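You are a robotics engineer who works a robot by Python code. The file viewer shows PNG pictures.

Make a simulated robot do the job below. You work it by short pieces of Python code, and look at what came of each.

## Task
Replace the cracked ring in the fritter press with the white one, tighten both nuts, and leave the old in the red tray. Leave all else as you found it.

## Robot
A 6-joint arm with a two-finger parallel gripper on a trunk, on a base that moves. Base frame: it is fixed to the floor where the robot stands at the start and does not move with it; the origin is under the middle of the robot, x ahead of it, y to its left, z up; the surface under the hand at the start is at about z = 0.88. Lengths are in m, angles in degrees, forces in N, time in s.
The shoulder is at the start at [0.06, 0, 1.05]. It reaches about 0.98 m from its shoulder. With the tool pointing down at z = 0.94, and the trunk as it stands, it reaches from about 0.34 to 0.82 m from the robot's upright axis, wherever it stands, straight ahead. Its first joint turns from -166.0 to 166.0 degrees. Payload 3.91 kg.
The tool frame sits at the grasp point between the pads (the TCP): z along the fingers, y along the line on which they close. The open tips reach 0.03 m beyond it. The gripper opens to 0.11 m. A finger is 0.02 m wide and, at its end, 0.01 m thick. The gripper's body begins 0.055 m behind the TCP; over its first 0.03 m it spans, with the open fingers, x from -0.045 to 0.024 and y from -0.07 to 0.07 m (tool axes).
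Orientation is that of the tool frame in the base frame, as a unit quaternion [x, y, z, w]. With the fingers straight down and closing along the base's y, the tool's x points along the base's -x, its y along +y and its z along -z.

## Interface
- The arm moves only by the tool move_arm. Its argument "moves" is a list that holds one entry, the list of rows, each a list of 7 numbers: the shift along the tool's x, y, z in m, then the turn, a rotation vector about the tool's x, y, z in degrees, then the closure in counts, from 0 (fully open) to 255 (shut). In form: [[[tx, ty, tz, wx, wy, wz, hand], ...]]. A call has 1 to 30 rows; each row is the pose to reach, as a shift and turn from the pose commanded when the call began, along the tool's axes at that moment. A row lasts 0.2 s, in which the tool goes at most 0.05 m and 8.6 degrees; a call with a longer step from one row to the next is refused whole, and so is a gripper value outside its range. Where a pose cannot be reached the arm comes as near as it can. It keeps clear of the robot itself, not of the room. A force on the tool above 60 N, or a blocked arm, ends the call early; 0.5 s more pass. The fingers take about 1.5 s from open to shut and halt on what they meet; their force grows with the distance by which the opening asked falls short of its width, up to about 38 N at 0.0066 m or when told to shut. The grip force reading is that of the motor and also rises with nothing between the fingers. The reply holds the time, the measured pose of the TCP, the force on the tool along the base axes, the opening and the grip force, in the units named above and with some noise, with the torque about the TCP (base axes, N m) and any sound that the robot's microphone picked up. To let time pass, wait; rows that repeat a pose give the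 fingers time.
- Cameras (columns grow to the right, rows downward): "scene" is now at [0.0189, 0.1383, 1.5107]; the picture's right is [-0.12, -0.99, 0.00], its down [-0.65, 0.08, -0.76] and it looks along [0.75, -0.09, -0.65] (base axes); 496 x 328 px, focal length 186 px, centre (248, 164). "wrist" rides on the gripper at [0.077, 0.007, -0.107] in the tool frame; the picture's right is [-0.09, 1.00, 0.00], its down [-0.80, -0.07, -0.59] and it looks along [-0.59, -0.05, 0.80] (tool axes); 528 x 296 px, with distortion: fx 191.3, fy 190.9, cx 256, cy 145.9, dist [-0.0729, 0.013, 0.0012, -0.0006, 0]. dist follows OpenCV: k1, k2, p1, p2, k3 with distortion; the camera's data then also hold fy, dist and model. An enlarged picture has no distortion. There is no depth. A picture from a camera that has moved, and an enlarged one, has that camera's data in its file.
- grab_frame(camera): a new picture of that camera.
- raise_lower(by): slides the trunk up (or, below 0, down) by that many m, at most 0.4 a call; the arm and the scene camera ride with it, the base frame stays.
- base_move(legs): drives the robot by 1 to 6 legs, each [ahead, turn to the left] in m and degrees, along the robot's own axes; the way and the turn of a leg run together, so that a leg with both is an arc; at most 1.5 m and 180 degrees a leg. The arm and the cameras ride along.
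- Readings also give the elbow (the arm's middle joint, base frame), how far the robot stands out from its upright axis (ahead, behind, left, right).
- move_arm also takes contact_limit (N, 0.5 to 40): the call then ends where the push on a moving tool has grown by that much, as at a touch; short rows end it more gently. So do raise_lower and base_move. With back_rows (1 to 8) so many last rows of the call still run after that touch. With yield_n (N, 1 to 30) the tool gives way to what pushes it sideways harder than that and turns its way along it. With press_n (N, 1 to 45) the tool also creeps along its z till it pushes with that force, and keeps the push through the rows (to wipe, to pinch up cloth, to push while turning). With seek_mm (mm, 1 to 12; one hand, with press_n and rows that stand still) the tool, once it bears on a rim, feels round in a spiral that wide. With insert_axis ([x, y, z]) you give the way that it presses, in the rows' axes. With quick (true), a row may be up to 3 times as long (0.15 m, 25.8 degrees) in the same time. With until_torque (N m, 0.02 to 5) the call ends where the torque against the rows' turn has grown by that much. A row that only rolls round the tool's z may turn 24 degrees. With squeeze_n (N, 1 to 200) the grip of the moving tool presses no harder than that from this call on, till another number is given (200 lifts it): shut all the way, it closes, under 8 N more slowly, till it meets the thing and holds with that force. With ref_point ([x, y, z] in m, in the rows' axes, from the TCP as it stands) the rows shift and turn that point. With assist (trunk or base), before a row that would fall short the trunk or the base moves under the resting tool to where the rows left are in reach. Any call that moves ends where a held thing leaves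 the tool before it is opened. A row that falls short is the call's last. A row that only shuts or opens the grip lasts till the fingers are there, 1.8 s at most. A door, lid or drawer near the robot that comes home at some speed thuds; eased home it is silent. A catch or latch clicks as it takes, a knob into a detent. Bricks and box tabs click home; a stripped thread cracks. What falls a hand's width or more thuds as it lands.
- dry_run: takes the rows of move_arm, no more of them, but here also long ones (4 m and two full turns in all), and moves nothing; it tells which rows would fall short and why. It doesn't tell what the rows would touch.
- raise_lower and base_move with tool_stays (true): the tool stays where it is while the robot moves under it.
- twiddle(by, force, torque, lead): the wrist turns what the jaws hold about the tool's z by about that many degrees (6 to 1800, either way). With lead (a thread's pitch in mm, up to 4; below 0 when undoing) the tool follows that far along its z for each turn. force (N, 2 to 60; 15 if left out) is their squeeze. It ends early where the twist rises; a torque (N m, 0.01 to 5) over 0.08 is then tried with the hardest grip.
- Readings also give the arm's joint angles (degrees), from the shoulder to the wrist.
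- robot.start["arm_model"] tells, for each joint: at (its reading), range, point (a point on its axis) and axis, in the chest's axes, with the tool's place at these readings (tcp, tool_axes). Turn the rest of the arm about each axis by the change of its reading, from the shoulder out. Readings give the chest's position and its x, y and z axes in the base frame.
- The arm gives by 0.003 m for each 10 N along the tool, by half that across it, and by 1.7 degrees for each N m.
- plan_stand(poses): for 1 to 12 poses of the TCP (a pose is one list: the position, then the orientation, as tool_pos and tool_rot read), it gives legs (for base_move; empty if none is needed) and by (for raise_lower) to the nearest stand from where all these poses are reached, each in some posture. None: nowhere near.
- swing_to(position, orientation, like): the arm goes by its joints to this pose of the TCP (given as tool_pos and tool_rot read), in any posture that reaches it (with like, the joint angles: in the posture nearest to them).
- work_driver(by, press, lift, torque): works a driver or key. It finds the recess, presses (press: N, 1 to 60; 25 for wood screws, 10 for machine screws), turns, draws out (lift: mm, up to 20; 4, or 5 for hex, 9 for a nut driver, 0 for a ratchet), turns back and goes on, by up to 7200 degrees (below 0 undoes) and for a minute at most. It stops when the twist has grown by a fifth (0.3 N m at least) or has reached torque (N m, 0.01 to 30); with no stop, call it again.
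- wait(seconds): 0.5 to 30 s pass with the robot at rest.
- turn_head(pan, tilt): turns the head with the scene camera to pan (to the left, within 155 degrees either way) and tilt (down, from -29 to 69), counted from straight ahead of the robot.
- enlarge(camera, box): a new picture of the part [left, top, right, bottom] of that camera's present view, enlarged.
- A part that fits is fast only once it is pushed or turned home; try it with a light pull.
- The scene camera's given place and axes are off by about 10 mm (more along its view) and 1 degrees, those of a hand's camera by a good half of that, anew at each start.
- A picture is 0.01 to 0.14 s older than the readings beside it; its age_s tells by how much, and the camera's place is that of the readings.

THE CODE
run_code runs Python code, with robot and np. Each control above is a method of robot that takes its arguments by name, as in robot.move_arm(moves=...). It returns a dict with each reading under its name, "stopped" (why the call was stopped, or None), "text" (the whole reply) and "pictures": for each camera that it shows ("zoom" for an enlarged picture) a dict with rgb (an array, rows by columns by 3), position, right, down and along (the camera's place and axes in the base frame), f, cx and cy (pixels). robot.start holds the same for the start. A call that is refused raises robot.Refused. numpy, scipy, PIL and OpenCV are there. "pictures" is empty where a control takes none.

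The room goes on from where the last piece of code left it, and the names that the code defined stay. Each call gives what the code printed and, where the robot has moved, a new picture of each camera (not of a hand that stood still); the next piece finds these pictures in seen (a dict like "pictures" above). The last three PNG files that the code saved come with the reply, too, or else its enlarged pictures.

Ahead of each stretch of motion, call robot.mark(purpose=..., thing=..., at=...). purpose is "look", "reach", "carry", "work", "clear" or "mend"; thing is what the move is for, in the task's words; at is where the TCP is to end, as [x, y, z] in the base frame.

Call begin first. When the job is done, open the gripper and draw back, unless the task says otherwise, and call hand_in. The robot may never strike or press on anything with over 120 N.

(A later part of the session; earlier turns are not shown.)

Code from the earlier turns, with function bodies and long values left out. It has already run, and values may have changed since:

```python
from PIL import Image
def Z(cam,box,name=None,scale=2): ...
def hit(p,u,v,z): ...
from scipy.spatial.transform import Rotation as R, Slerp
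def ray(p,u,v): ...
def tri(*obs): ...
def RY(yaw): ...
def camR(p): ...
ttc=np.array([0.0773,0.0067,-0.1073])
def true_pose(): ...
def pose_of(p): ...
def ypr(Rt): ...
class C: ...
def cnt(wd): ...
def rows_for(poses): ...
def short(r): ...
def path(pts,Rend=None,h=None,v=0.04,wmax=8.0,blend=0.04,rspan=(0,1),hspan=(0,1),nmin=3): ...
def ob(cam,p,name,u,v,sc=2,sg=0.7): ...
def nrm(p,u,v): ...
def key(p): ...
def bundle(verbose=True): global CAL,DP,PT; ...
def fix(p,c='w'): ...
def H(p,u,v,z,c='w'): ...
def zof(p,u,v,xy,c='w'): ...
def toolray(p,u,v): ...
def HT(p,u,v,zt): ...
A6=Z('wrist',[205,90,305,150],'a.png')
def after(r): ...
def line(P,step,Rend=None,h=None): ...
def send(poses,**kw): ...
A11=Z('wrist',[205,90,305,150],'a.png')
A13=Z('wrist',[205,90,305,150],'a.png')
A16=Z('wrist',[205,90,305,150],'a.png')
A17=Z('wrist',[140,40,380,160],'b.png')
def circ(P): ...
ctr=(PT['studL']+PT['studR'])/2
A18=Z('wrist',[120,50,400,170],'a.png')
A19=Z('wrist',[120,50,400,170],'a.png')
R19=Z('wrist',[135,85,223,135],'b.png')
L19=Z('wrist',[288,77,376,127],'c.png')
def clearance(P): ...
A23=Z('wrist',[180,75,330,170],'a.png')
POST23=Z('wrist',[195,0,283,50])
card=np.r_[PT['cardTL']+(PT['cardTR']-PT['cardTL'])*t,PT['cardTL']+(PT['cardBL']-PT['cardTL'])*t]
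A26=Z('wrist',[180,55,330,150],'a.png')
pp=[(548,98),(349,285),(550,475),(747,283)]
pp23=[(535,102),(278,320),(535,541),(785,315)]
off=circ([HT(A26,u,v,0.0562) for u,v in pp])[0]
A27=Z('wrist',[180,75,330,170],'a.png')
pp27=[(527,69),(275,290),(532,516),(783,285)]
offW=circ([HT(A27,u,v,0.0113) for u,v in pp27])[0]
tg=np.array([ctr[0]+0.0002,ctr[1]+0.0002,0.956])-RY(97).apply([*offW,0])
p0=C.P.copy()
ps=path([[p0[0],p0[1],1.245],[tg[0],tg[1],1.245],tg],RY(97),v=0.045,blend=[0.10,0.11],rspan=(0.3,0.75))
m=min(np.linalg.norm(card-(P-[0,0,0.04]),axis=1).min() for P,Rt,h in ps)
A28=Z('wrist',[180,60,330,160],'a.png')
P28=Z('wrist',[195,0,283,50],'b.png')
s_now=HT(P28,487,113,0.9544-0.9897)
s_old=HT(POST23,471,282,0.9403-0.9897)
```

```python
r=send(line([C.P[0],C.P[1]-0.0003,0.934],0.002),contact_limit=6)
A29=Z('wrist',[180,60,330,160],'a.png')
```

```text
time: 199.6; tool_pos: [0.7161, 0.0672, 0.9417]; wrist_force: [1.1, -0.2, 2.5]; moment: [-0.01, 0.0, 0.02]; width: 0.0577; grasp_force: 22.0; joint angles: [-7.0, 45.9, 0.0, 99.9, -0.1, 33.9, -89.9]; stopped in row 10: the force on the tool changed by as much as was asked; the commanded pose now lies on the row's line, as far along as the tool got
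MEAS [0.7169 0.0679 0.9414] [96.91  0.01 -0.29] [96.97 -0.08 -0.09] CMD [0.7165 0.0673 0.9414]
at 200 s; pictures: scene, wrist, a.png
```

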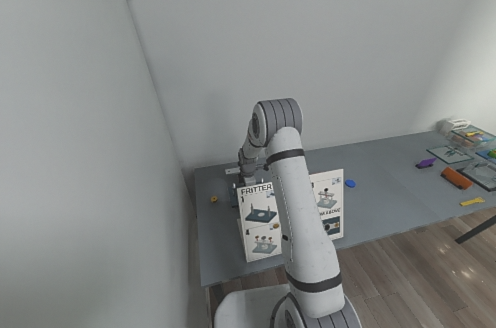

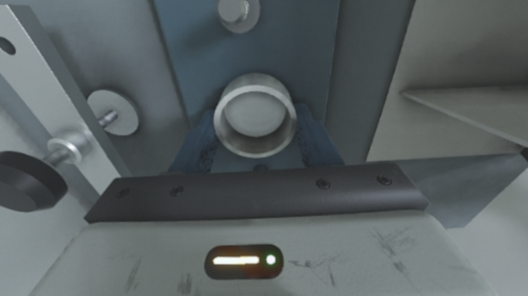

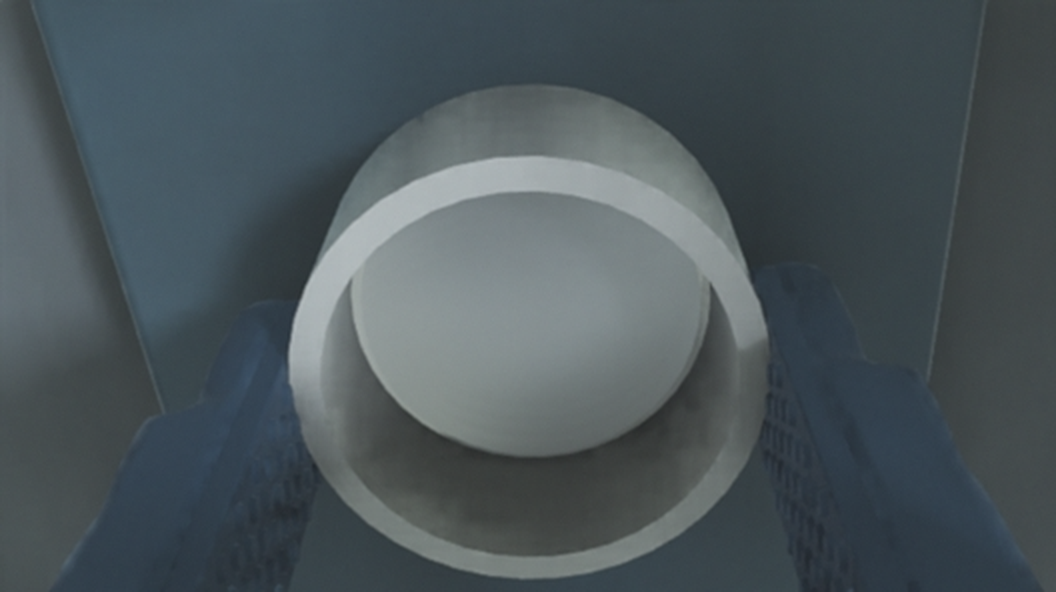

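```python
robot.mark(purpose='clear',thing='white ring',at=C.P.tolist())
r=send([(C.P,C.R,cnt(0.073))])
p0=C.P.copy();kb=np.array([0.8585,0.0812])
robot.mark(purpose='reach',thing='bridge of the fritter press',at=[*kb,0.983])
r=send(path([[p0[0],p0[1],1.055],[*kb,1.055],[*kb,0.9835]],RY(7),cnt(0.062),v=0.035,blend=[0.05,0.03],rspan=(0.15,0.9),hspan=(0.3,0.5)))
A30=Z('wrist',[120,50,400,170],'a.png');R30=Z('wrist',[135,85,223,135],'b.png');L30=Z('wrist',[288,77,376,127],'c.png')
```

```text
time: 200.4; tool_pos: [0.7163, 0.0672, 0.9414]; wrist_force: [0.8, -0.1, 0.6]; mean force: [-0.09, -0.13, 0.26]; moment: [0.0, -0.01, 0.05]; width: 0.0728; grasp_force: 0.0; joint angles: [-7.0, 46.0, 0.0, 99.9, -0.1, 34.0, -89.9]
MEAS [0.7171 0.0679 0.9411] [96.91  0.01 -0.24] [96.97 -0.08 -0.09] CMD [0.7165 0.0673 0.9414]
time: 204.7; tool_pos: [0.8586, 0.0791, 0.9827]; wrist_force: [-0.1, 0.6, -1.0]; moment: [-0.04, -0.03, -0.02]; width: 0.0634; grasp_force: 0.0; joint angles: [-6.7, 59.0, 0.0, 63.2, 0.0, 57.6, -0.4]
MEAS [0.8586 0.08   0.983 ] [ 7.05 -0.16 -0.19] [ 7.11 -0.11 -0.01] CMD [0.8585 0.0812 0.9835]
at 205 s; pictures: scene, wrist, a.png, b.png, c.png
```

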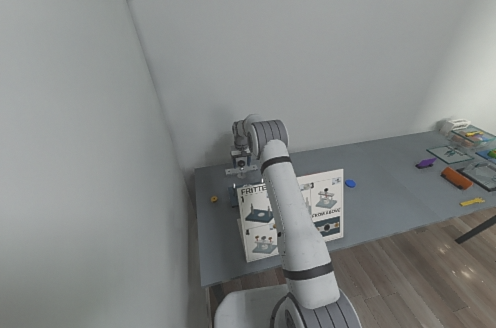

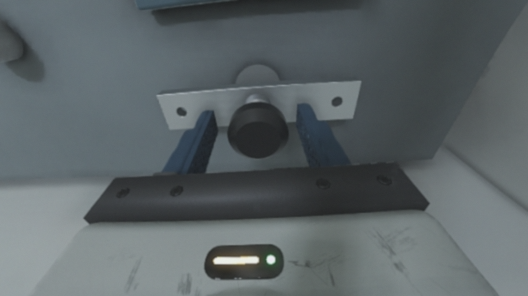

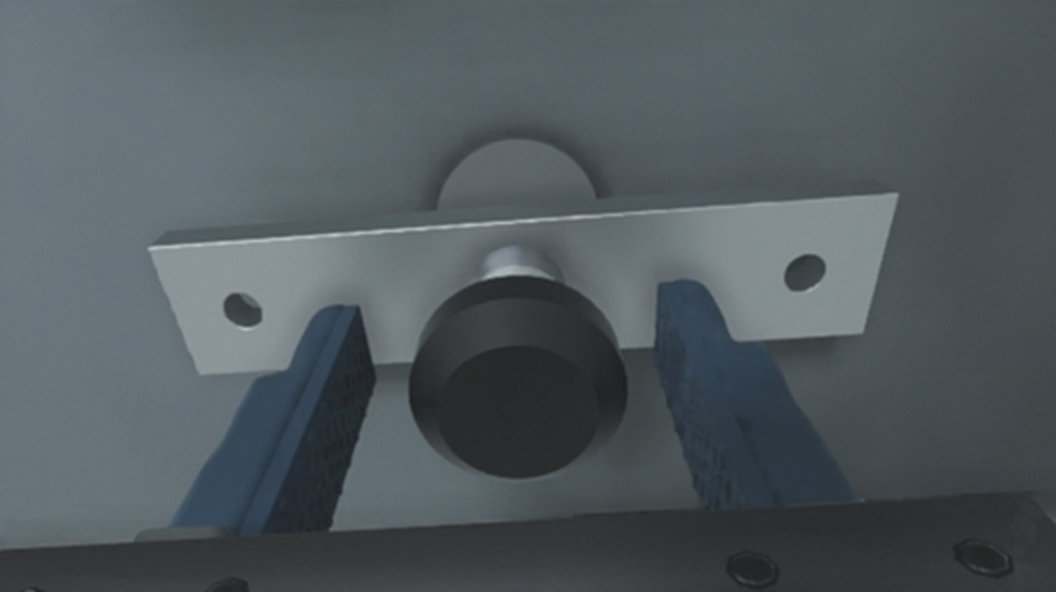

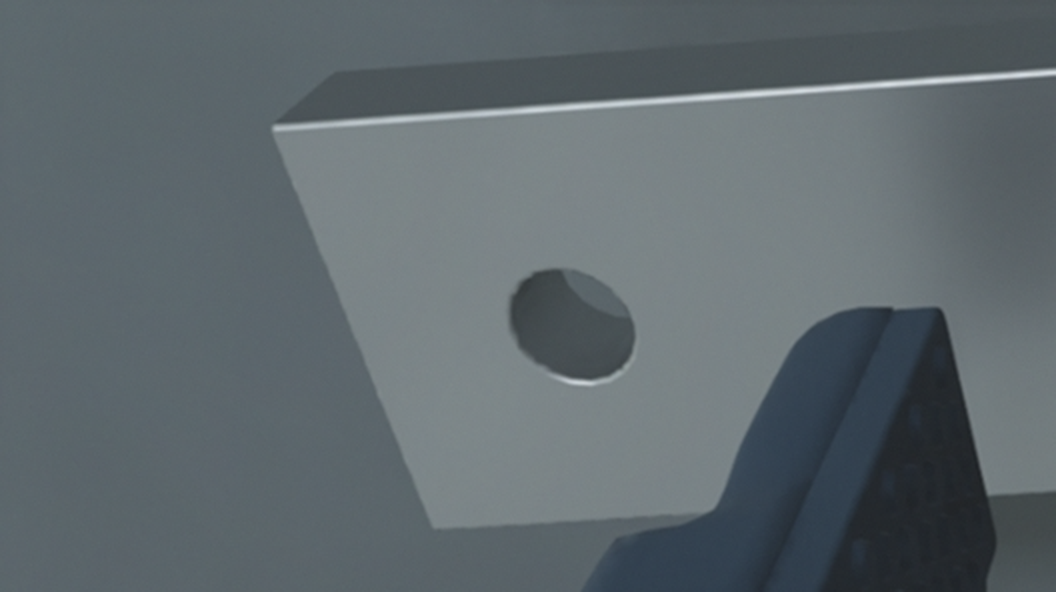

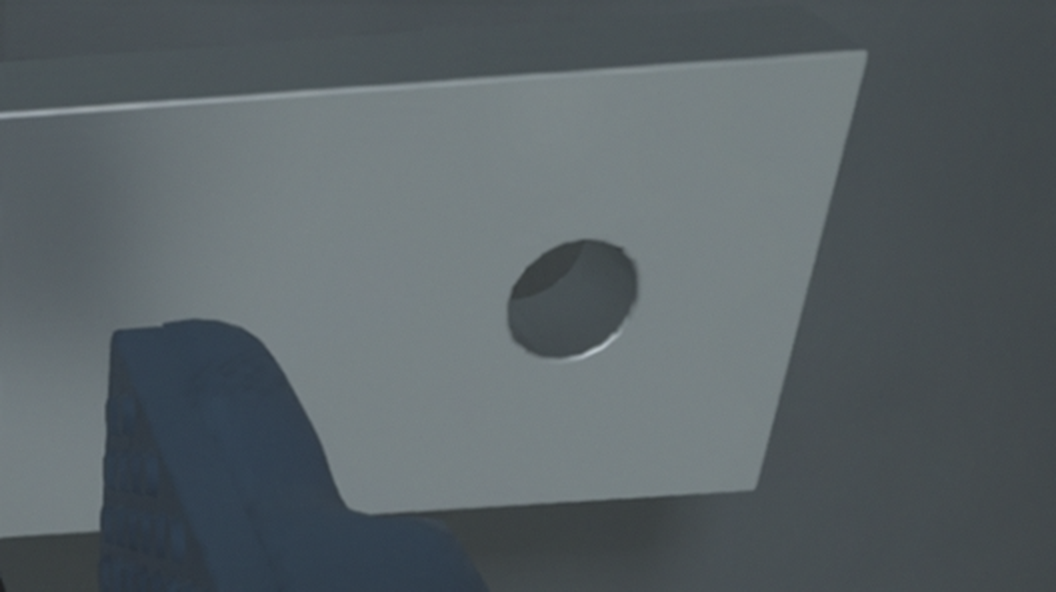

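```python
tg=C.P+[-0.0008,0.0008,-0.0005]
r=send([(tg,C.R,cnt(0.054)),(tg,C.R,255)],squeeze_n=200)
assert 0.039<r['width']<0.044
tb=np.array([0.7177,0.0643])
robot.mark(purpose='carry',thing='bridge of the fritter press',at=[*tb,1.025])
r=send(path([[tg[0],tg[1],1.085],[*tb,1.085],[*tb,1.058]],RY(7),v=0.03,blend=[0.05,0.02]))
A31=Z('wrist',[120,10,400,170],'a.png');R31=Z('wrist',[135,80,223,130],'b.png');L31=Z('wrist',[288,72,376,122],'c.png')
```

```text
time: 205.9; tool_pos: [0.8583, 0.0824, 0.9823]; wrist_force: [-0.5, 0.2, -0.9]; moment: [-0.05, 0.06, 0.02]; width: 0.0413; grasp_force: 37.4; joint angles: [-6.8, 59.0, 0.0, 63.3, -0.2, 57.8, -0.2]
MEAS [0.8577 0.0824 0.9833] [ 7.03  0.02 -0.33] [ 7.    0.02 -0.34] CMD [0.8577 0.082  0.983 ]
time: 208.6; tool_pos: [0.7168, 0.0635, 1.0581]; wrist_force: [-0.5, -0.8, -2.9]; moment: [0.04, -0.02, 0.0]; width: 0.0413; grasp_force: 37.7; joint angles: [-6.6, 34.6, 0.0, 98.5, -0.2, 46.9, -0.4]
MEAS [0.7176 0.0625 1.0585] [ 7.01 -0.03 -0.23] [ 7.   -0.1  -0.24] CMD [0.7177 0.0643 1.058 ]
at 209 s; pictures: scene, wrist, a.png, b.png, c.png
```

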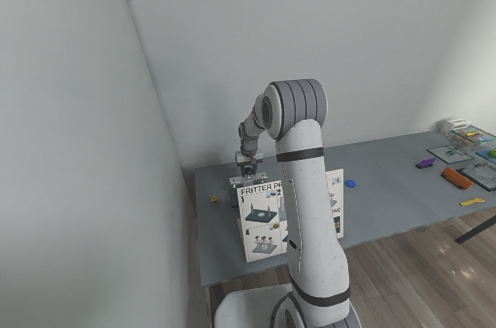

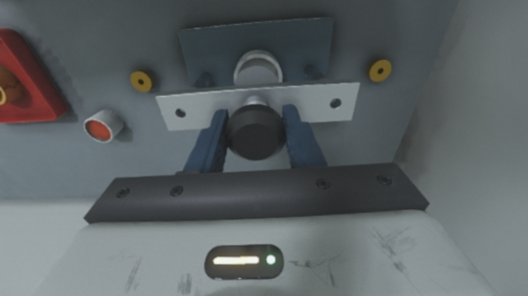

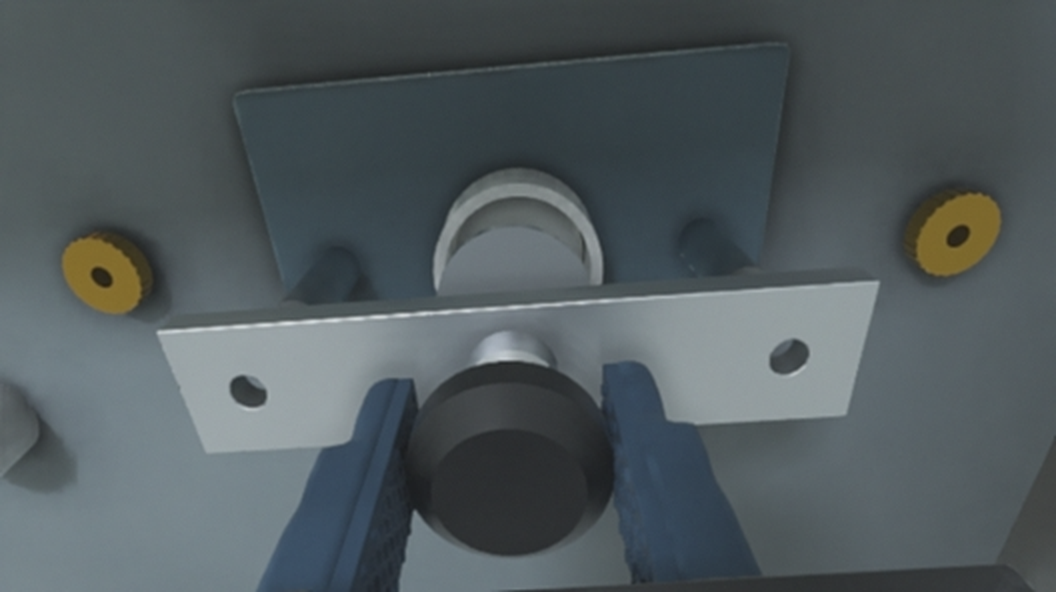

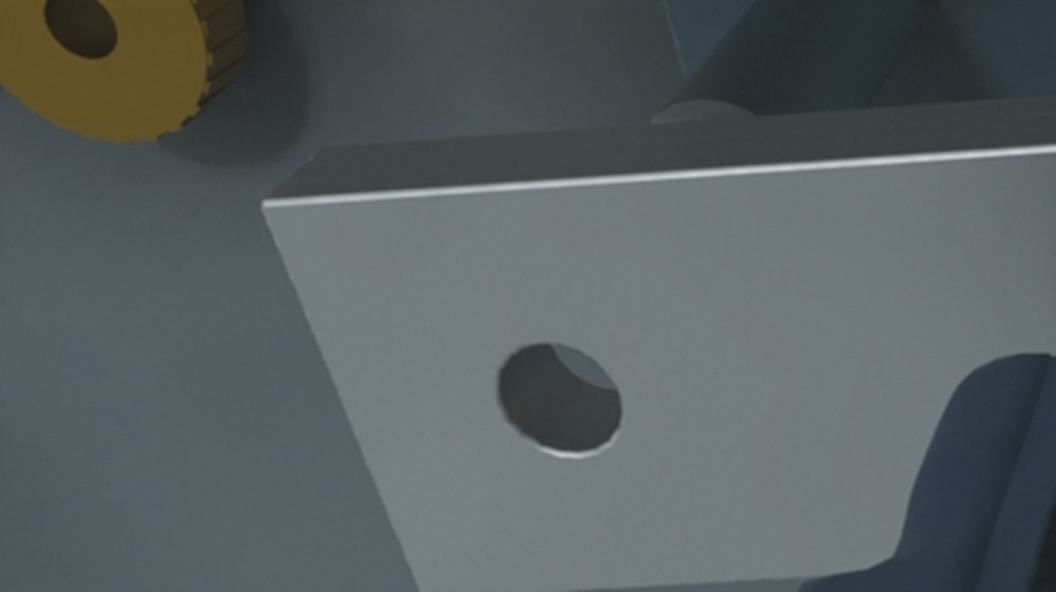

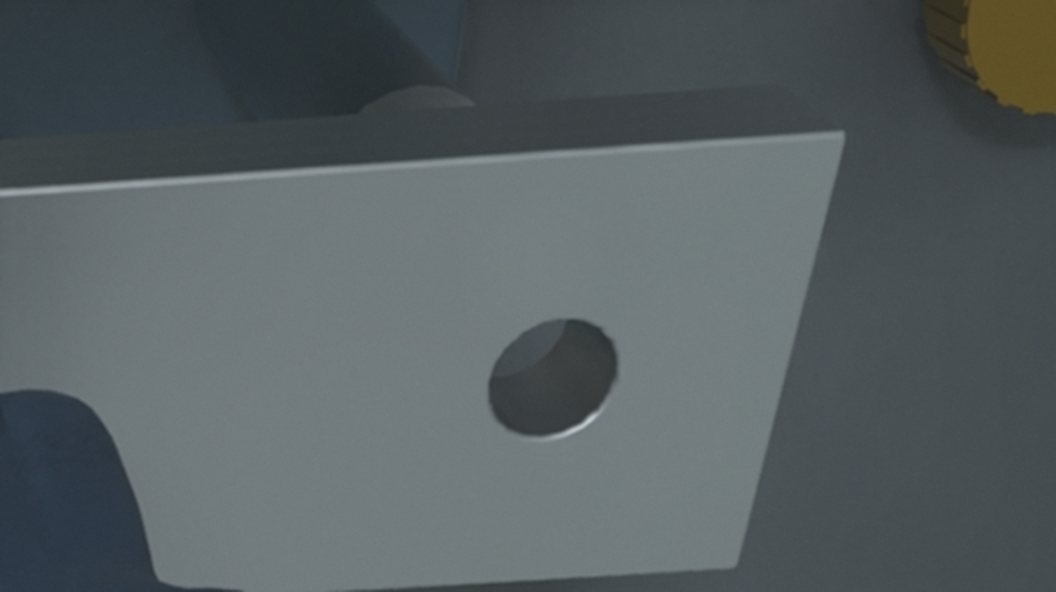

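```python
ob('w',A18,'tnR',36.5,230);ob('w',A18,'tnL',1024,181);ob('w',A19,'tnR',96,191.5);ob('w',A19,'tnL',950,149);ob('w',A17,'tnR',15,222);ob('w',A17,'tnL',1030,170)
ob('w',A31,'tnR',101.5,276.5);ob('w',A31,'tnL',957.5,236);ob('w',A11,'tnR',538,352);ob('w',A16,'tnL',538,349.5)
ob('w',A31,'baseNR',232,94,sg=1.5);ob('w',A19,'baseNR',228,8,sg=1.5);ob('w',A18,'baseNR',181,21,sg=1.5)
ob('w',POST23,'studR',471,282,sg=2);ob('w',P28,'studR',487,113,sg=3)
bundle()
def bpose(p):
    P,Rt=pose_of(p);d=DP[key(p)];Rn=R.from_rotvec(d[3:])*Rt
    return np.array(p['position'])+d[:3]-Rn.apply(ttc),Rn
for p in (A18,A19,A31): print(bpose(p)[0].round(4),ypr(bpose(p)[1]))
def holes(pR,uvR,pL,uvL):
    zs=np.linspace(0.04,0.06,201);z=zs[np.argmin([abs(np.linalg.norm(HT(pR,*uvR,z)-HT(pL,*uvL,z))-0.14) for z in zs])]
    return HT(pR,*uvR,z),HT(pL,*uvL,z)
h19=holes(R19,(549.5,346.5),L19,(552.5,316.5));h31=holes(R31,(560,400.5),L31,(553.5,379.5))
print(np.round(h19,4),np.round(h31,4))
for p,h in ((A18,h19),(A31,h31)):
    P,Rt=bpose(p);print([(P+Rt.apply(x)-PT[n]).round(4) for x,n in zip(h,('studR','studL'))])
```

```text
cost 26.2 wrist [0.4 3.6 3. ] [ 0.06 -0.13 -0.58] sd [0.3 0.7 0.9] [0.12 0.09 0.08] scene [-7.7  5.4  2.2] [-1.41  0.55  0.08] finger [-0.51  0.69 -0.05]
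baseFL [0.7648 0.1646 0.9008] [0.8 1.3 2.7]
baseFR [ 0.7862 -0.0228  0.9029] [0.7 0.6 2.8]
baseNR [ 0.6691 -0.0363  0.9016] [0.5 0.5 1.8]
blue [ 0.7262 -0.5017  0.8863] [2.3 5.  5.5]
brFL [0.7244 0.1531 0.9761] [0.4 0.5 1.3]
brFR [ 0.7449 -0.0212  0.9763] [0.3 0.3 1.2]
brNL [0.6889 0.1484 0.9767] [0.4 0.6 1.6]
brNR [ 0.7097 -0.0253  0.9763] [0.3 0.3 1.2]
cardBL [0.3951 0.1099 0.886 ] [1.3 3.5 4.4]
cardTL [0.5433 0.1269 1.1458] [1.4 1.4 1.8]
cardTR [ 0.5935 -0.2884  1.1453] [3.4 0.7 4.8]
knob [0.7171 0.064  1.0281] [1.  1.  1.9]
nutL [0.7085 0.1329 0.9928] [0.4 0.6 1.5]
nutR [ 0.7253 -0.0056  0.992 ] [0.3 0.4 1.3]
studL [0.7085 0.1329 0.9908] [0.4 0.6 1.5]
studR [ 0.7253 -0.0057  0.9902] [0.2 0.3 1.1]
tin [ 0.811  -0.1896  0.9148] [1.3 0.7 2.2]
tnL [0.7049 0.2356 0.8944] [0.5 1.2 2.1]
tnR [ 0.736  -0.1053  0.8961] [0.5 0.6 1.4]
white [0.4159 0.224  0.9072] [1.3 1.1 1.8]
[0.717  0.063  1.0249] [ 6.93  0.08 -0.03]
[0.7165 0.0646 1.0703] [ 7.04  0.08 -0.07]
[0.7179 0.0623 1.0588] [ 7.08  0.   -0.14]
[[-0.0002 -0.0702  0.049 ]
 [-0.0005  0.0699  0.049 ]] [[-0.0002 -0.0696  0.0497]
 [-0.0013  0.0704  0.0497]]
[array([ 0.0003, -0.001 , -0.0142]), array([ 0.0005, -0.0006, -0.0149])]
[array([ 0.0014, -0.0012,  0.0191]), array([ 0.002 , -0.0007,  0.0181])]
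at 209 s; pictures: none, as the robot has not moved
```

```python
t1=C.P+[-0.0013,0.0003,-0.002]
ps=[(t1,RY(7.15),255)]+[(np.array([t1[0],t1[1],z]),RY(7.15),255) for z in np.arange(t1[2]-0.0025,1.0175,-0.0025)]
r=send(ps,contact_limit=8)
A32=Z('wrist',[120,50,400,170],'a.png');R32=Z('wrist',[135,85,223,135],'b.png');L32=Z('wrist',[288,77,376,127],'c.png')
```

```text
time: 212.2; tool_pos: [0.7153, 0.0642, 1.0203]; wrist_force: [-0.4, 0.4, 3.8]; moment: [0.0, -0.05, 0.09]; width: 0.0413; grasp_force: 37.5; joint angles: [-6.8, 37.8, 0.0, 99.8, -0.5, 42.3, 0.1]
MEAS [0.7151 0.0639 1.0208] [ 7.1  -0.06 -0.47] [ 7.11 -0.21 -0.36] CMD [0.7164 0.0646 1.0185]
at 212 s; pictures: scene, wrist, a.png, b.png, c.png
```

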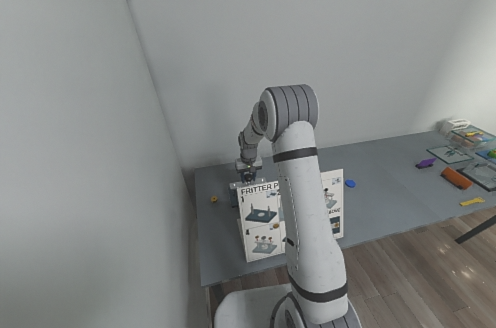

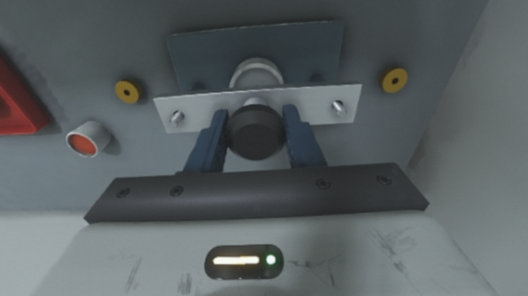

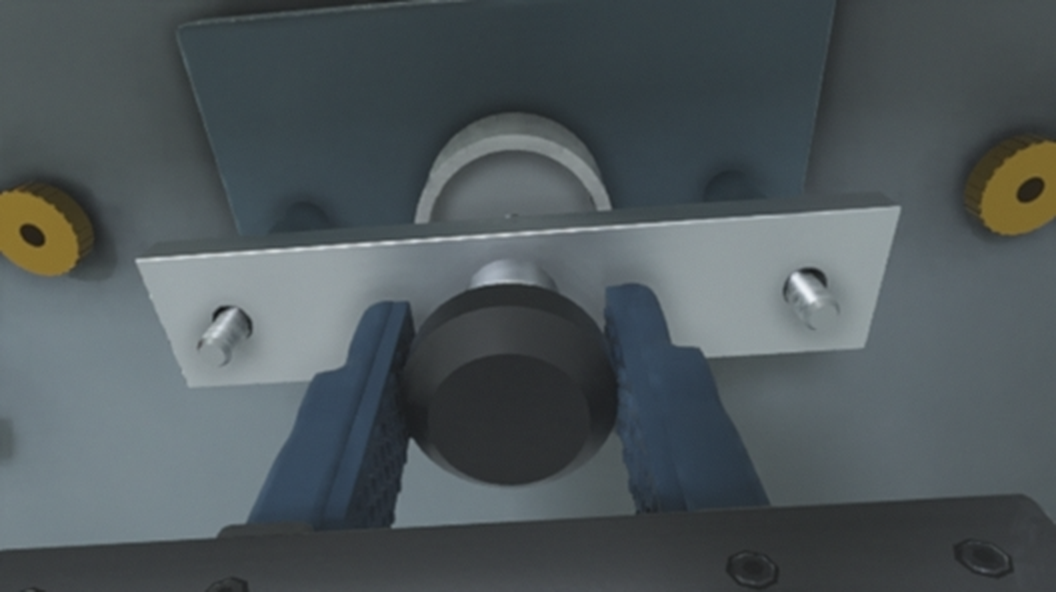

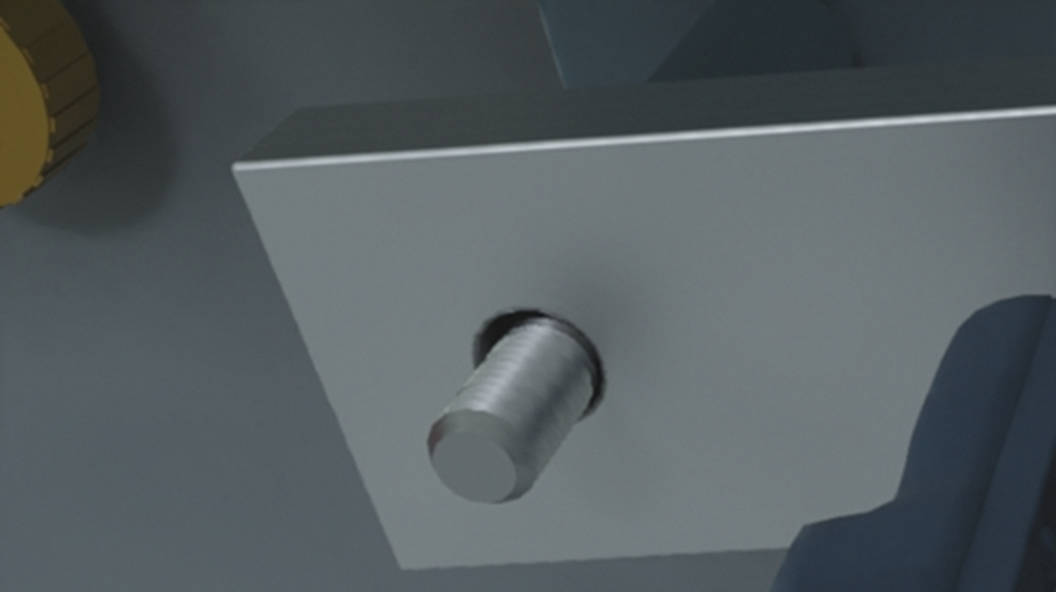

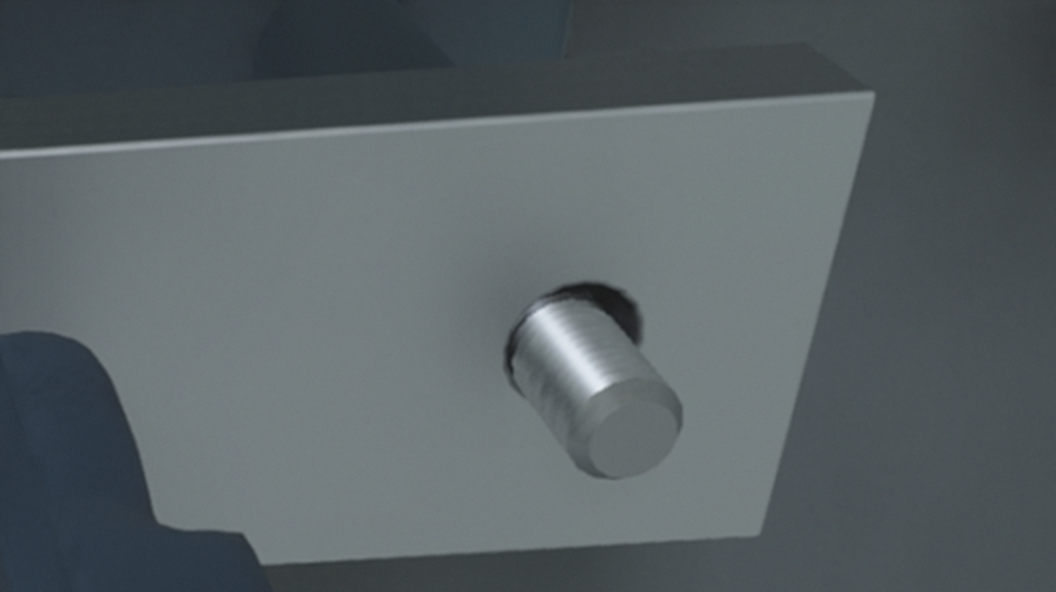

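```python
p0=C.P.copy();p1=np.array([p0[0]+0.0005,p0[1],1.0245])
robot.mark(purpose='clear',thing='bridge of the fritter press',at=p1.tolist())
r=send([((p0+p1)/2,C.R,255),(p1,C.R,255),(p1,C.R,cnt(0.06))])
A33=Z('wrist',[120,50,400,170],'a.png');R33=Z('wrist',[135,85,223,135],'b.png');L33=Z('wrist',[288,77,376,127])
gR=np.array([0.7358,-0.1052,0.9125])
robot.mark(purpose='reach',thing='right nut',at=gR.tolist())
r=send(path([[p1[0],p1[1],1.092],[gR[0],gR[1],1.092],gR+[0,0,0.002]],RY(90),cnt(0.046),v=0.04,blend=[0.025,0.08],rspan=(0.1,0.7),hspan=(0.3,0.6)))
A34=Z('wrist',[205,90,305,150],'c.png')
```

```text
time: 213.3; tool_pos: [0.7167, 0.0656, 1.0239]; wrist_force: [-0.2, 0.6, 0.2]; moment: [0.01, -0.01, -0.02]; width: 0.0605; grasp_force: 0.1; joint angles: [-6.7, 37.4, 0.0, 99.8, 0.2, 42.7, -0.6]
MEAS [0.7162 0.0652 1.0236] [ 7.03 -0.16  0.03] [ 6.99 -0.24  0.21] CMD [0.7169 0.0646 1.0245]
time: 217.8; tool_pos: [0.7336, -0.1053, 0.9142]; wrist_force: [-0.6, 0.4, 0.7]; moment: [-0.01, -0.02, 0.01]; width: 0.0466; grasp_force: 0.0; joint angles: [10.6, 51.0, 0.0, 94.3, 0.0, 34.8, -100.4]
MEAS [ 0.7333 -0.1057  0.9147] [89.74 -0.03  0.05] [89.84 -0.08  0.08] CMD [ 0.7358 -0.1052  0.9145]
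at 218 s; pictures: scene, wrist, a.png, b.png, c.png
```

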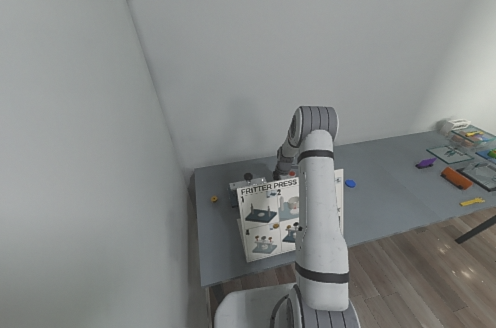

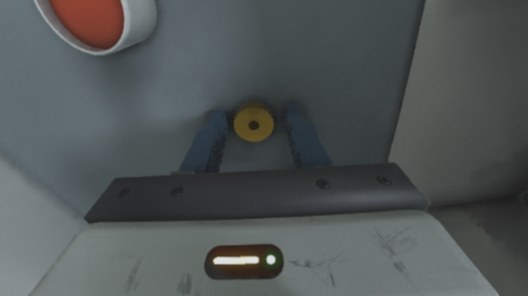

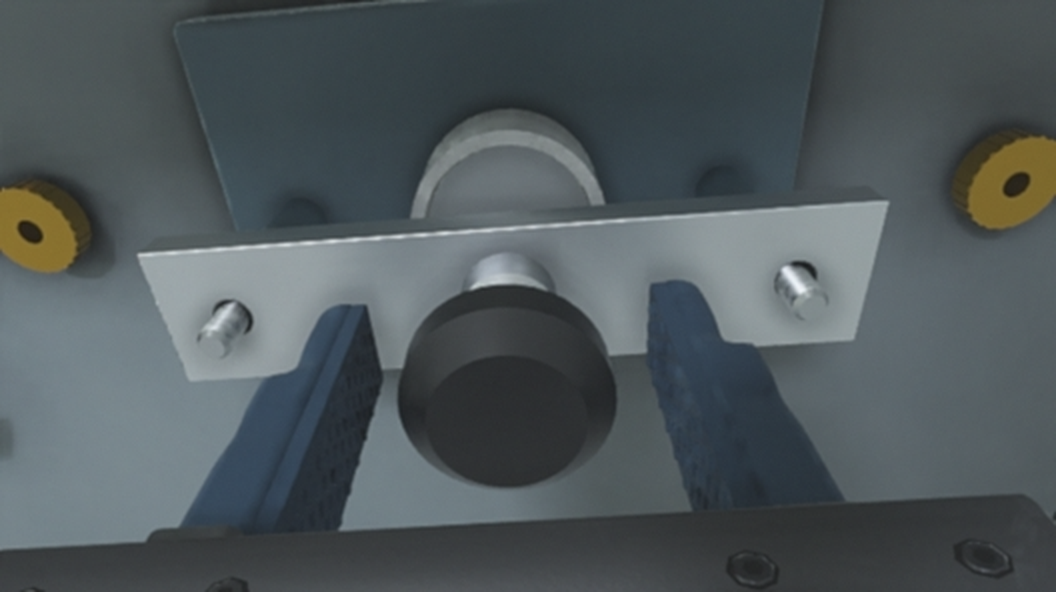

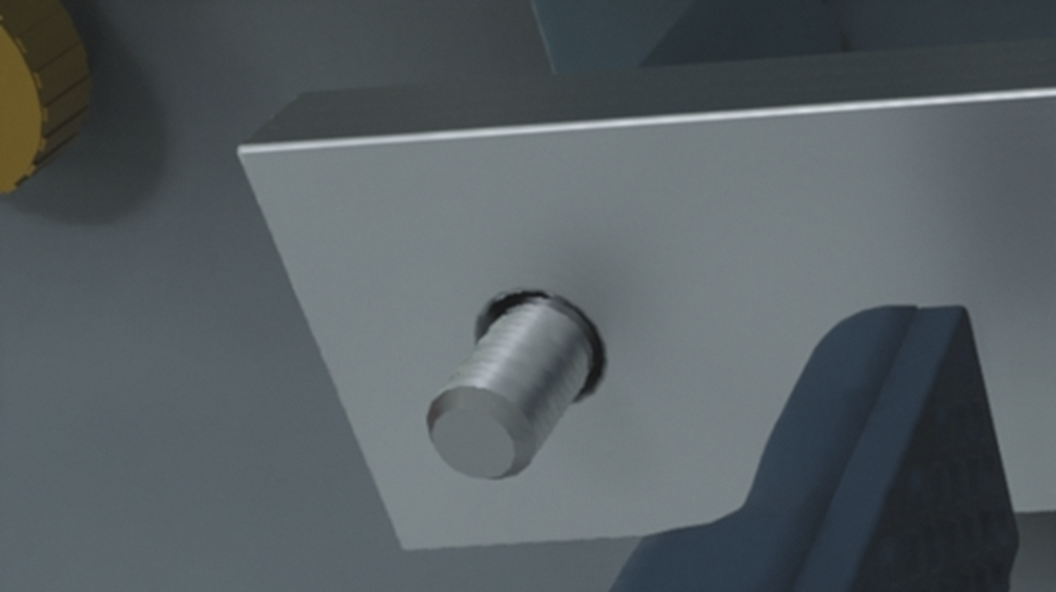

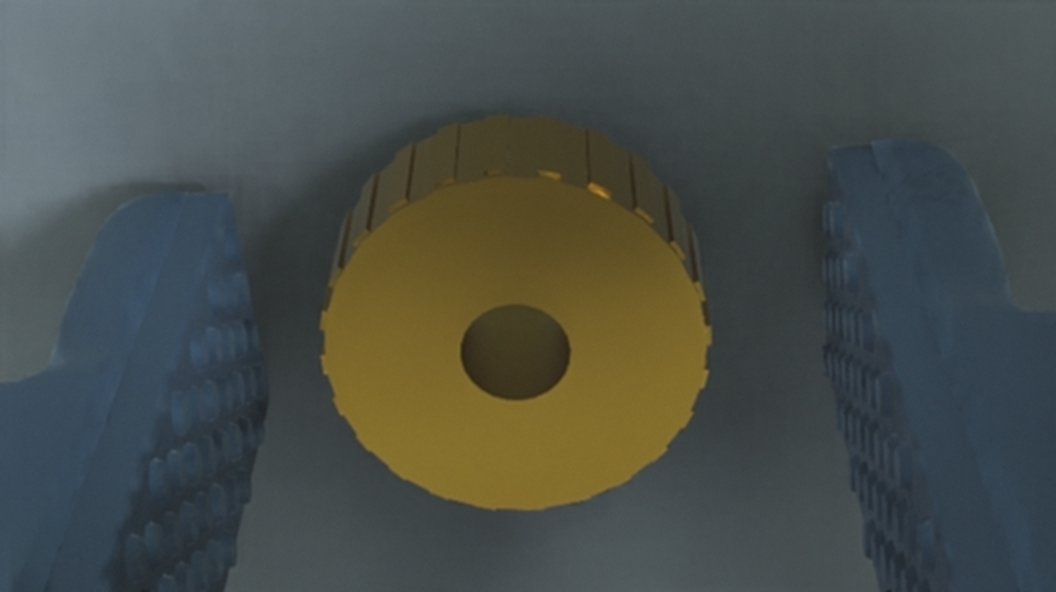

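```python
print(HT(A34,515.5,352.5,0.0187),HT(A6,535,354,0.017),HT(A13,534.5,348.5,0.017))
tg=C.P+[0.0004,0,-0.0008]
r=send([(tg,C.R,cnt(0.04)),(tg,C.R,255)],squeeze_n=20)
assert 0.026<r['width']<0.031
sR=np.array([0.7257,-0.0064])
robot.mark(purpose='carry',thing='right nut',at=[*sR,1.016])
r=send(path([[tg[0],tg[1],1.062],[*sR,1.062],[*sR,1.032]],RY(50),v=0.03,blend=[0.05,0.025],rspan=(0.45,0.95)))
A35=Z('wrist',[205,90,305,150],'a.png');B35=Z('wrist',[160,30,380,160],'b.png')
```

```text
[-0.00038445 -0.00169294  0.0187    ] [ 0.00035544 -0.0000997   0.017     ] [ 0.00084162 -0.00009851  0.017     ]
time: 219.2; tool_pos: [0.7338, -0.1057, 0.9136]; wrist_force: [0.4, -0.3, 0.4]; moment: [0.04, 0.0, 0.01]; width: 0.0284; grasp_force: 18.5; joint angles: [10.5, 51.1, 0.0, 94.1, -0.1, 34.9, -100.3]
MEAS [ 0.7342 -0.1056  0.9144] [89.81  0.08 -0.02] [89.84 -0.08  0.08] CMD [ 0.7362 -0.1052  0.9137]
time: 222.4; tool_pos: [0.7266, -0.0067, 1.0324]; wrist_force: [0.1, -0.7, -0.8]; moment: [0.02, 0.03, 0.01]; width: 0.0284; grasp_force: 17.9; joint angles: [0.8, 37.3, 0.0, 98.2, 0.4, 44.4, -51.1]
MEAS [ 0.7266 -0.0074  1.0329] [50.03 -0.3   0.02] [49.9  -0.2   0.16] CMD [ 0.7257 -0.0064  1.032 ]
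at 222 s; pictures: scene, wrist, a.png, b.png
```

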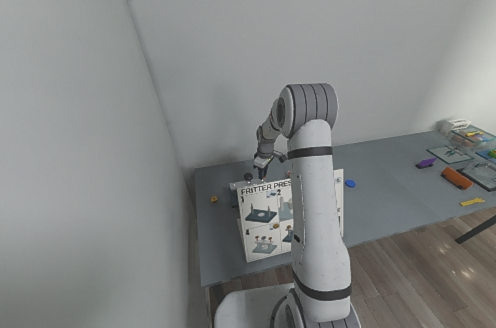

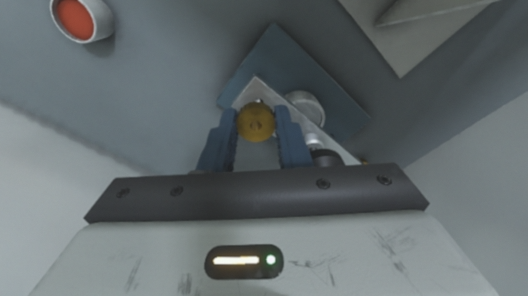

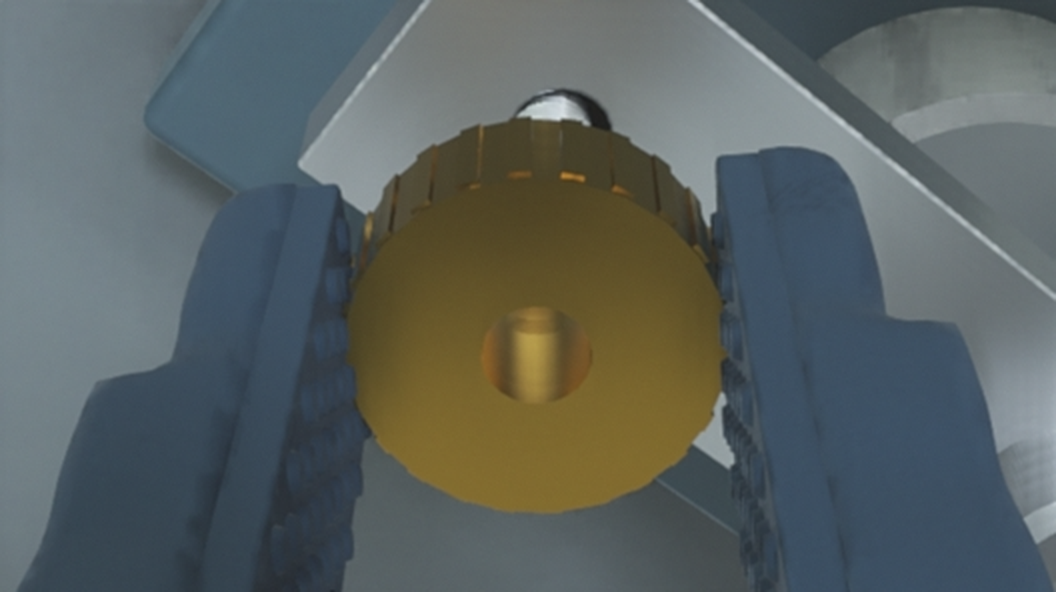

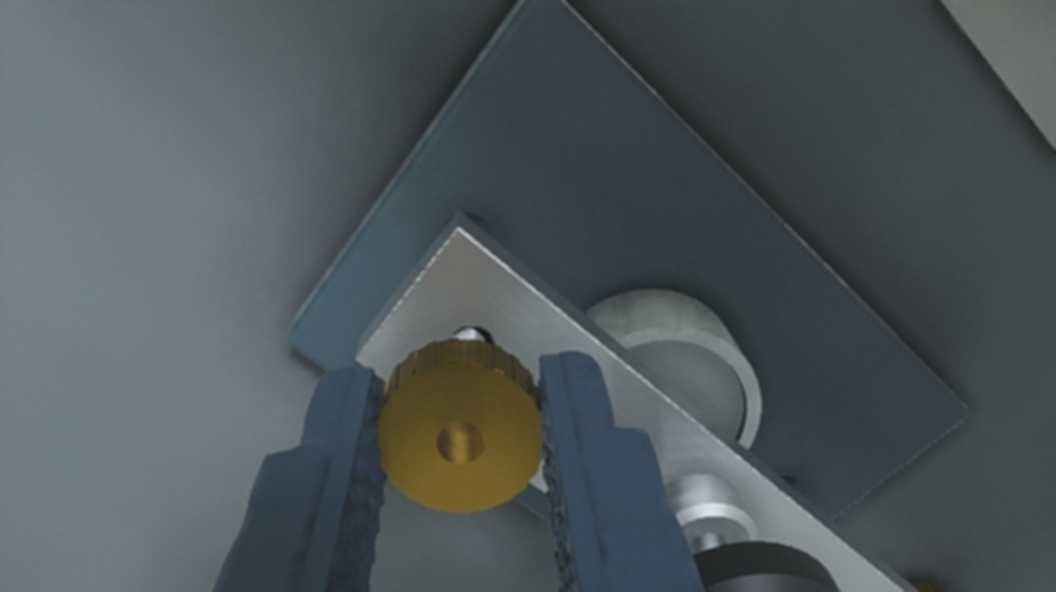

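```python
ob('w',R33,'studR',473,444);ob('w',R33,'b2NR',237,149);ob('w',R33,'b2FR',403,549);ob('w',A33,'tnR',30,232);ob('w',A33,'tnL',1016.5,185);ob('w',A33,'baseNR',172,25,sg=1.5)
ob('w',A33,'b2NL',889,201);ob('w',A33,'b2FL',854,340)
ob('w',A35,'b2FR',298,165);ob('w',B35,'b2NR',458,227);ob('w',A35,'baseFR',141,118,sg=2.5)
bundle(False)
P,Rt=bpose(A35);print(P,ypr(Rt),PT['b2NR'],PT['b2FR'],PT['studR'])
nut=HT(A35,536.5,355,0.0180);st=Rt.inv().apply(PT['studR']-P)
print('nut',nut,'stud',st,'shift base',Rt.apply([*(st-nut)[:2],0]))
print('stud foot',HT(A35,558,94,P[2]-0.9763))
```

```text
[ 0.72605749 -0.00732073  1.03311495] [50.07 -0.33  0.08] [ 0.7092931  -0.02535466  0.97490269] [ 0.74462784 -0.02115634  0.97515663] [ 0.72529018 -0.00575304  0.99003454]
nut [-0.00032017 -0.00004437  0.018     ] stud [-0.00046446  0.00153531  0.04308591] shift base [-0.00111873  0.00112457  0.000003  ]
stud foot [0.00462401 0.00208427 0.05681495]
at 222 s; pictures: none, as the robot has not moved
```

```python
t1=C.P+[-0.0006,0.0005,-0.002]
ps=[(t1,C.R,255)]+[(np.array([t1[0],t1[1],z]),C.R,255) for z in np.arange(t1[2]-0.002,1.0085,-0.002)]
r=send(ps,contact_limit=5)
A36=Z('wrist',[205,90,305,150],'a.png')
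```

```text
time: 224.9; tool_pos: [0.7236, -0.0075, 1.0157]; wrist_force: [-0.5, 0.8, -2.0]; moment: [-0.03, 0.01, 0.0]; width: 0.0284; grasp_force: 18.1; joint angles: [0.7, 38.7, 0.0, 98.9, 0.4, 42.4, -51.1]; stopped in row 10: the force on the tool changed by as much as was asked; the commanded pose now lies on the row's line, as far along as the tool got
MEAS [ 0.7243 -0.0076  1.0162] [49.94 -0.21  0.13] [50.05 -0.25  0.26] CMD [ 0.7251 -0.0059  1.0162]
at 225 s; pictures: scene, wrist, a.png
```

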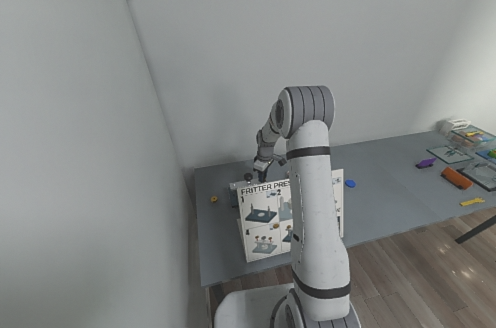

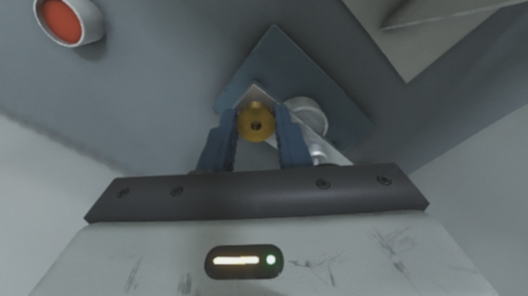

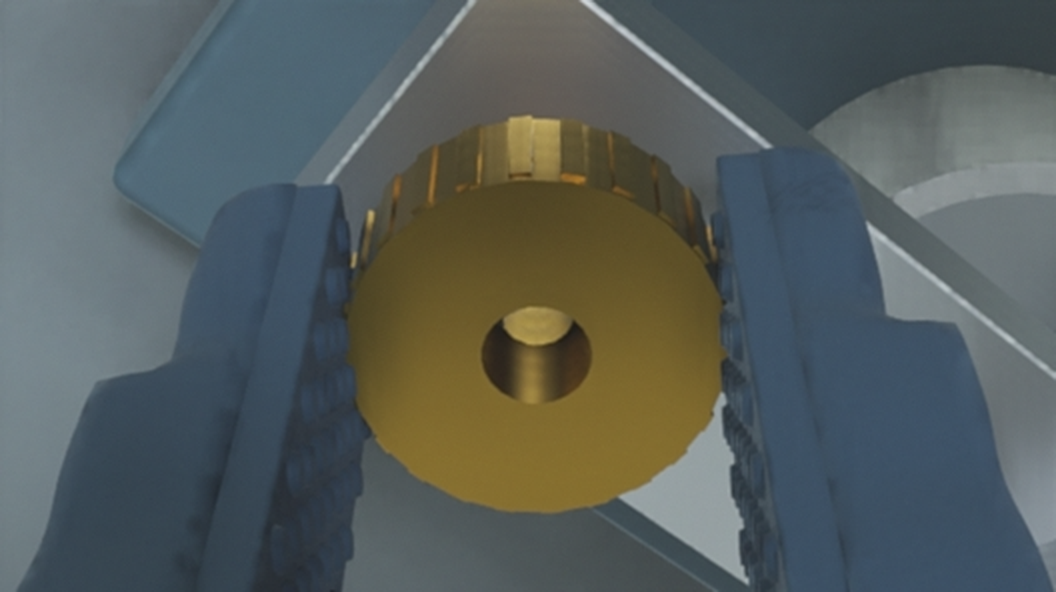

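```python
robot.mark(purpose='work',thing='right nut',at=[0.7253,-0.0057,1.010])
r=robot.twiddle(by=1800,force=25,torque=0.6,lead=1.25)
after(r)
A37=Z('wrist',[205,90,305,150],'a.png')
```

```text
time: 292.6
tool_pos: [0.7244, -0.0041, 1.0116]
wrist_force: [0.3, 0.0, -0.1]
mean force: [-0.45, 0.0, -0.06]
moment: [-0.04, 0.01, -0.02]
width: 0.044
grasp_force: 0.0
joint angles: [0.5, 39.4, 0.0, 98.6, 0.3, 42.2, -104.6]
stops so far: 1
fingers rolled: 1494.0
strokes: 12
stopped: it turns too hard, or the strokes slip, at about 0.54 N m
TRUE [ 0.7256 -0.0045  1.0114] [103.78  -0.29   0.06]
at 293 s; pictures: scene, wrist, a.png
```

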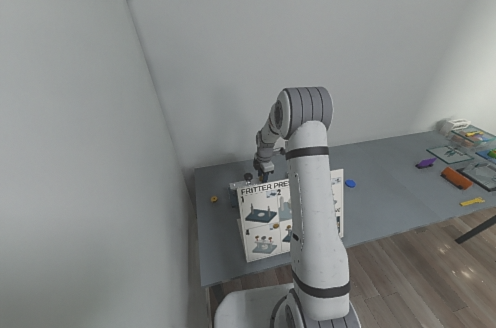

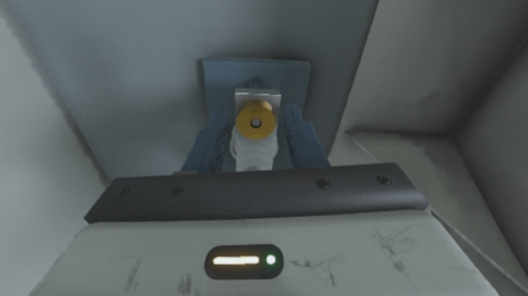

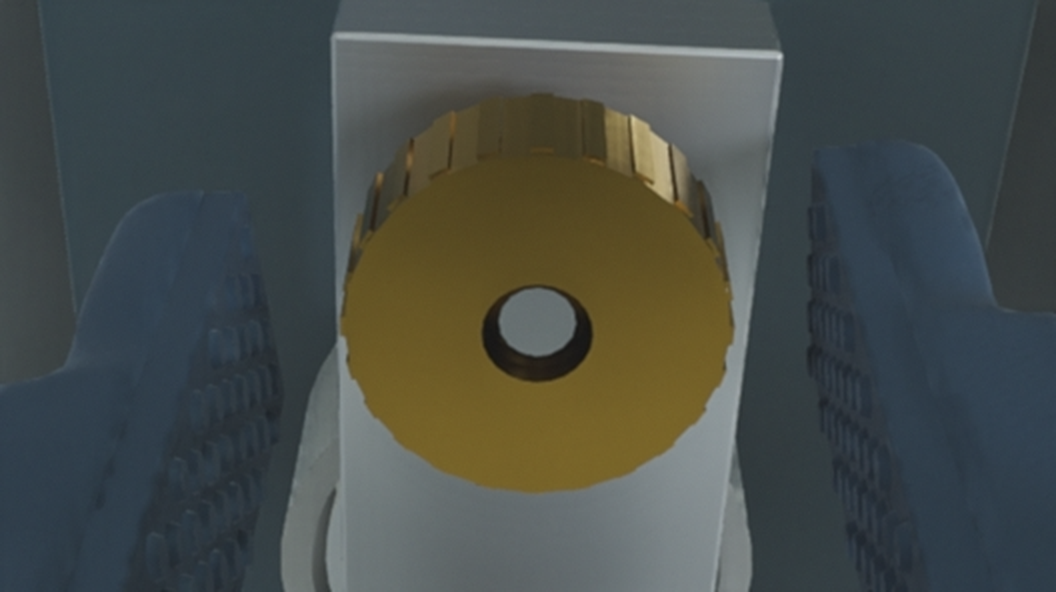

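```python
print(H(A37,333,35,0.9755),H(A37,784,55,0.9755),H(A37,537.5,333.5,0.992))
p0=C.P.copy();gL=np.array([0.7052,0.2352,0.9142])
robot.mark(purpose='reach',thing='left nut',at=gL.tolist())
r=send(path([[p0[0],p0[1],1.09],[gL[0],gL[1],1.09],gL+[0,0,0.002]],RY(120),cnt(0.046),v=0.04,blend=[0.035,0.07],rspan=(0.1,0.7)))
A38=Z('wrist',[205,90,305,150],'a.png')
```

```text
[ 0.74443035 -0.0199285   0.9755    ] [ 0.70884158 -0.02407759  0.9755    ] [ 0.72558231 -0.00522665  0.992     ]
time: 296.2; tool_pos: [0.7072, 0.2342, 0.9148]; wrist_force: [0.0, -0.4, -0.3]; moment: [-0.01, 0.03, -0.02]; width: 0.0466; grasp_force: 0.1; joint angles: [-23.6, 52.1, 0.0, 91.6, -0.3, 36.5, -96.1]
MEAS [0.7067 0.2345 0.9153] [119.89   0.23   0.02] [120.     0.21   0.14] CMD [0.7052 0.2352 0.9162]
at 296 s; pictures: scene, wrist, a.png
```

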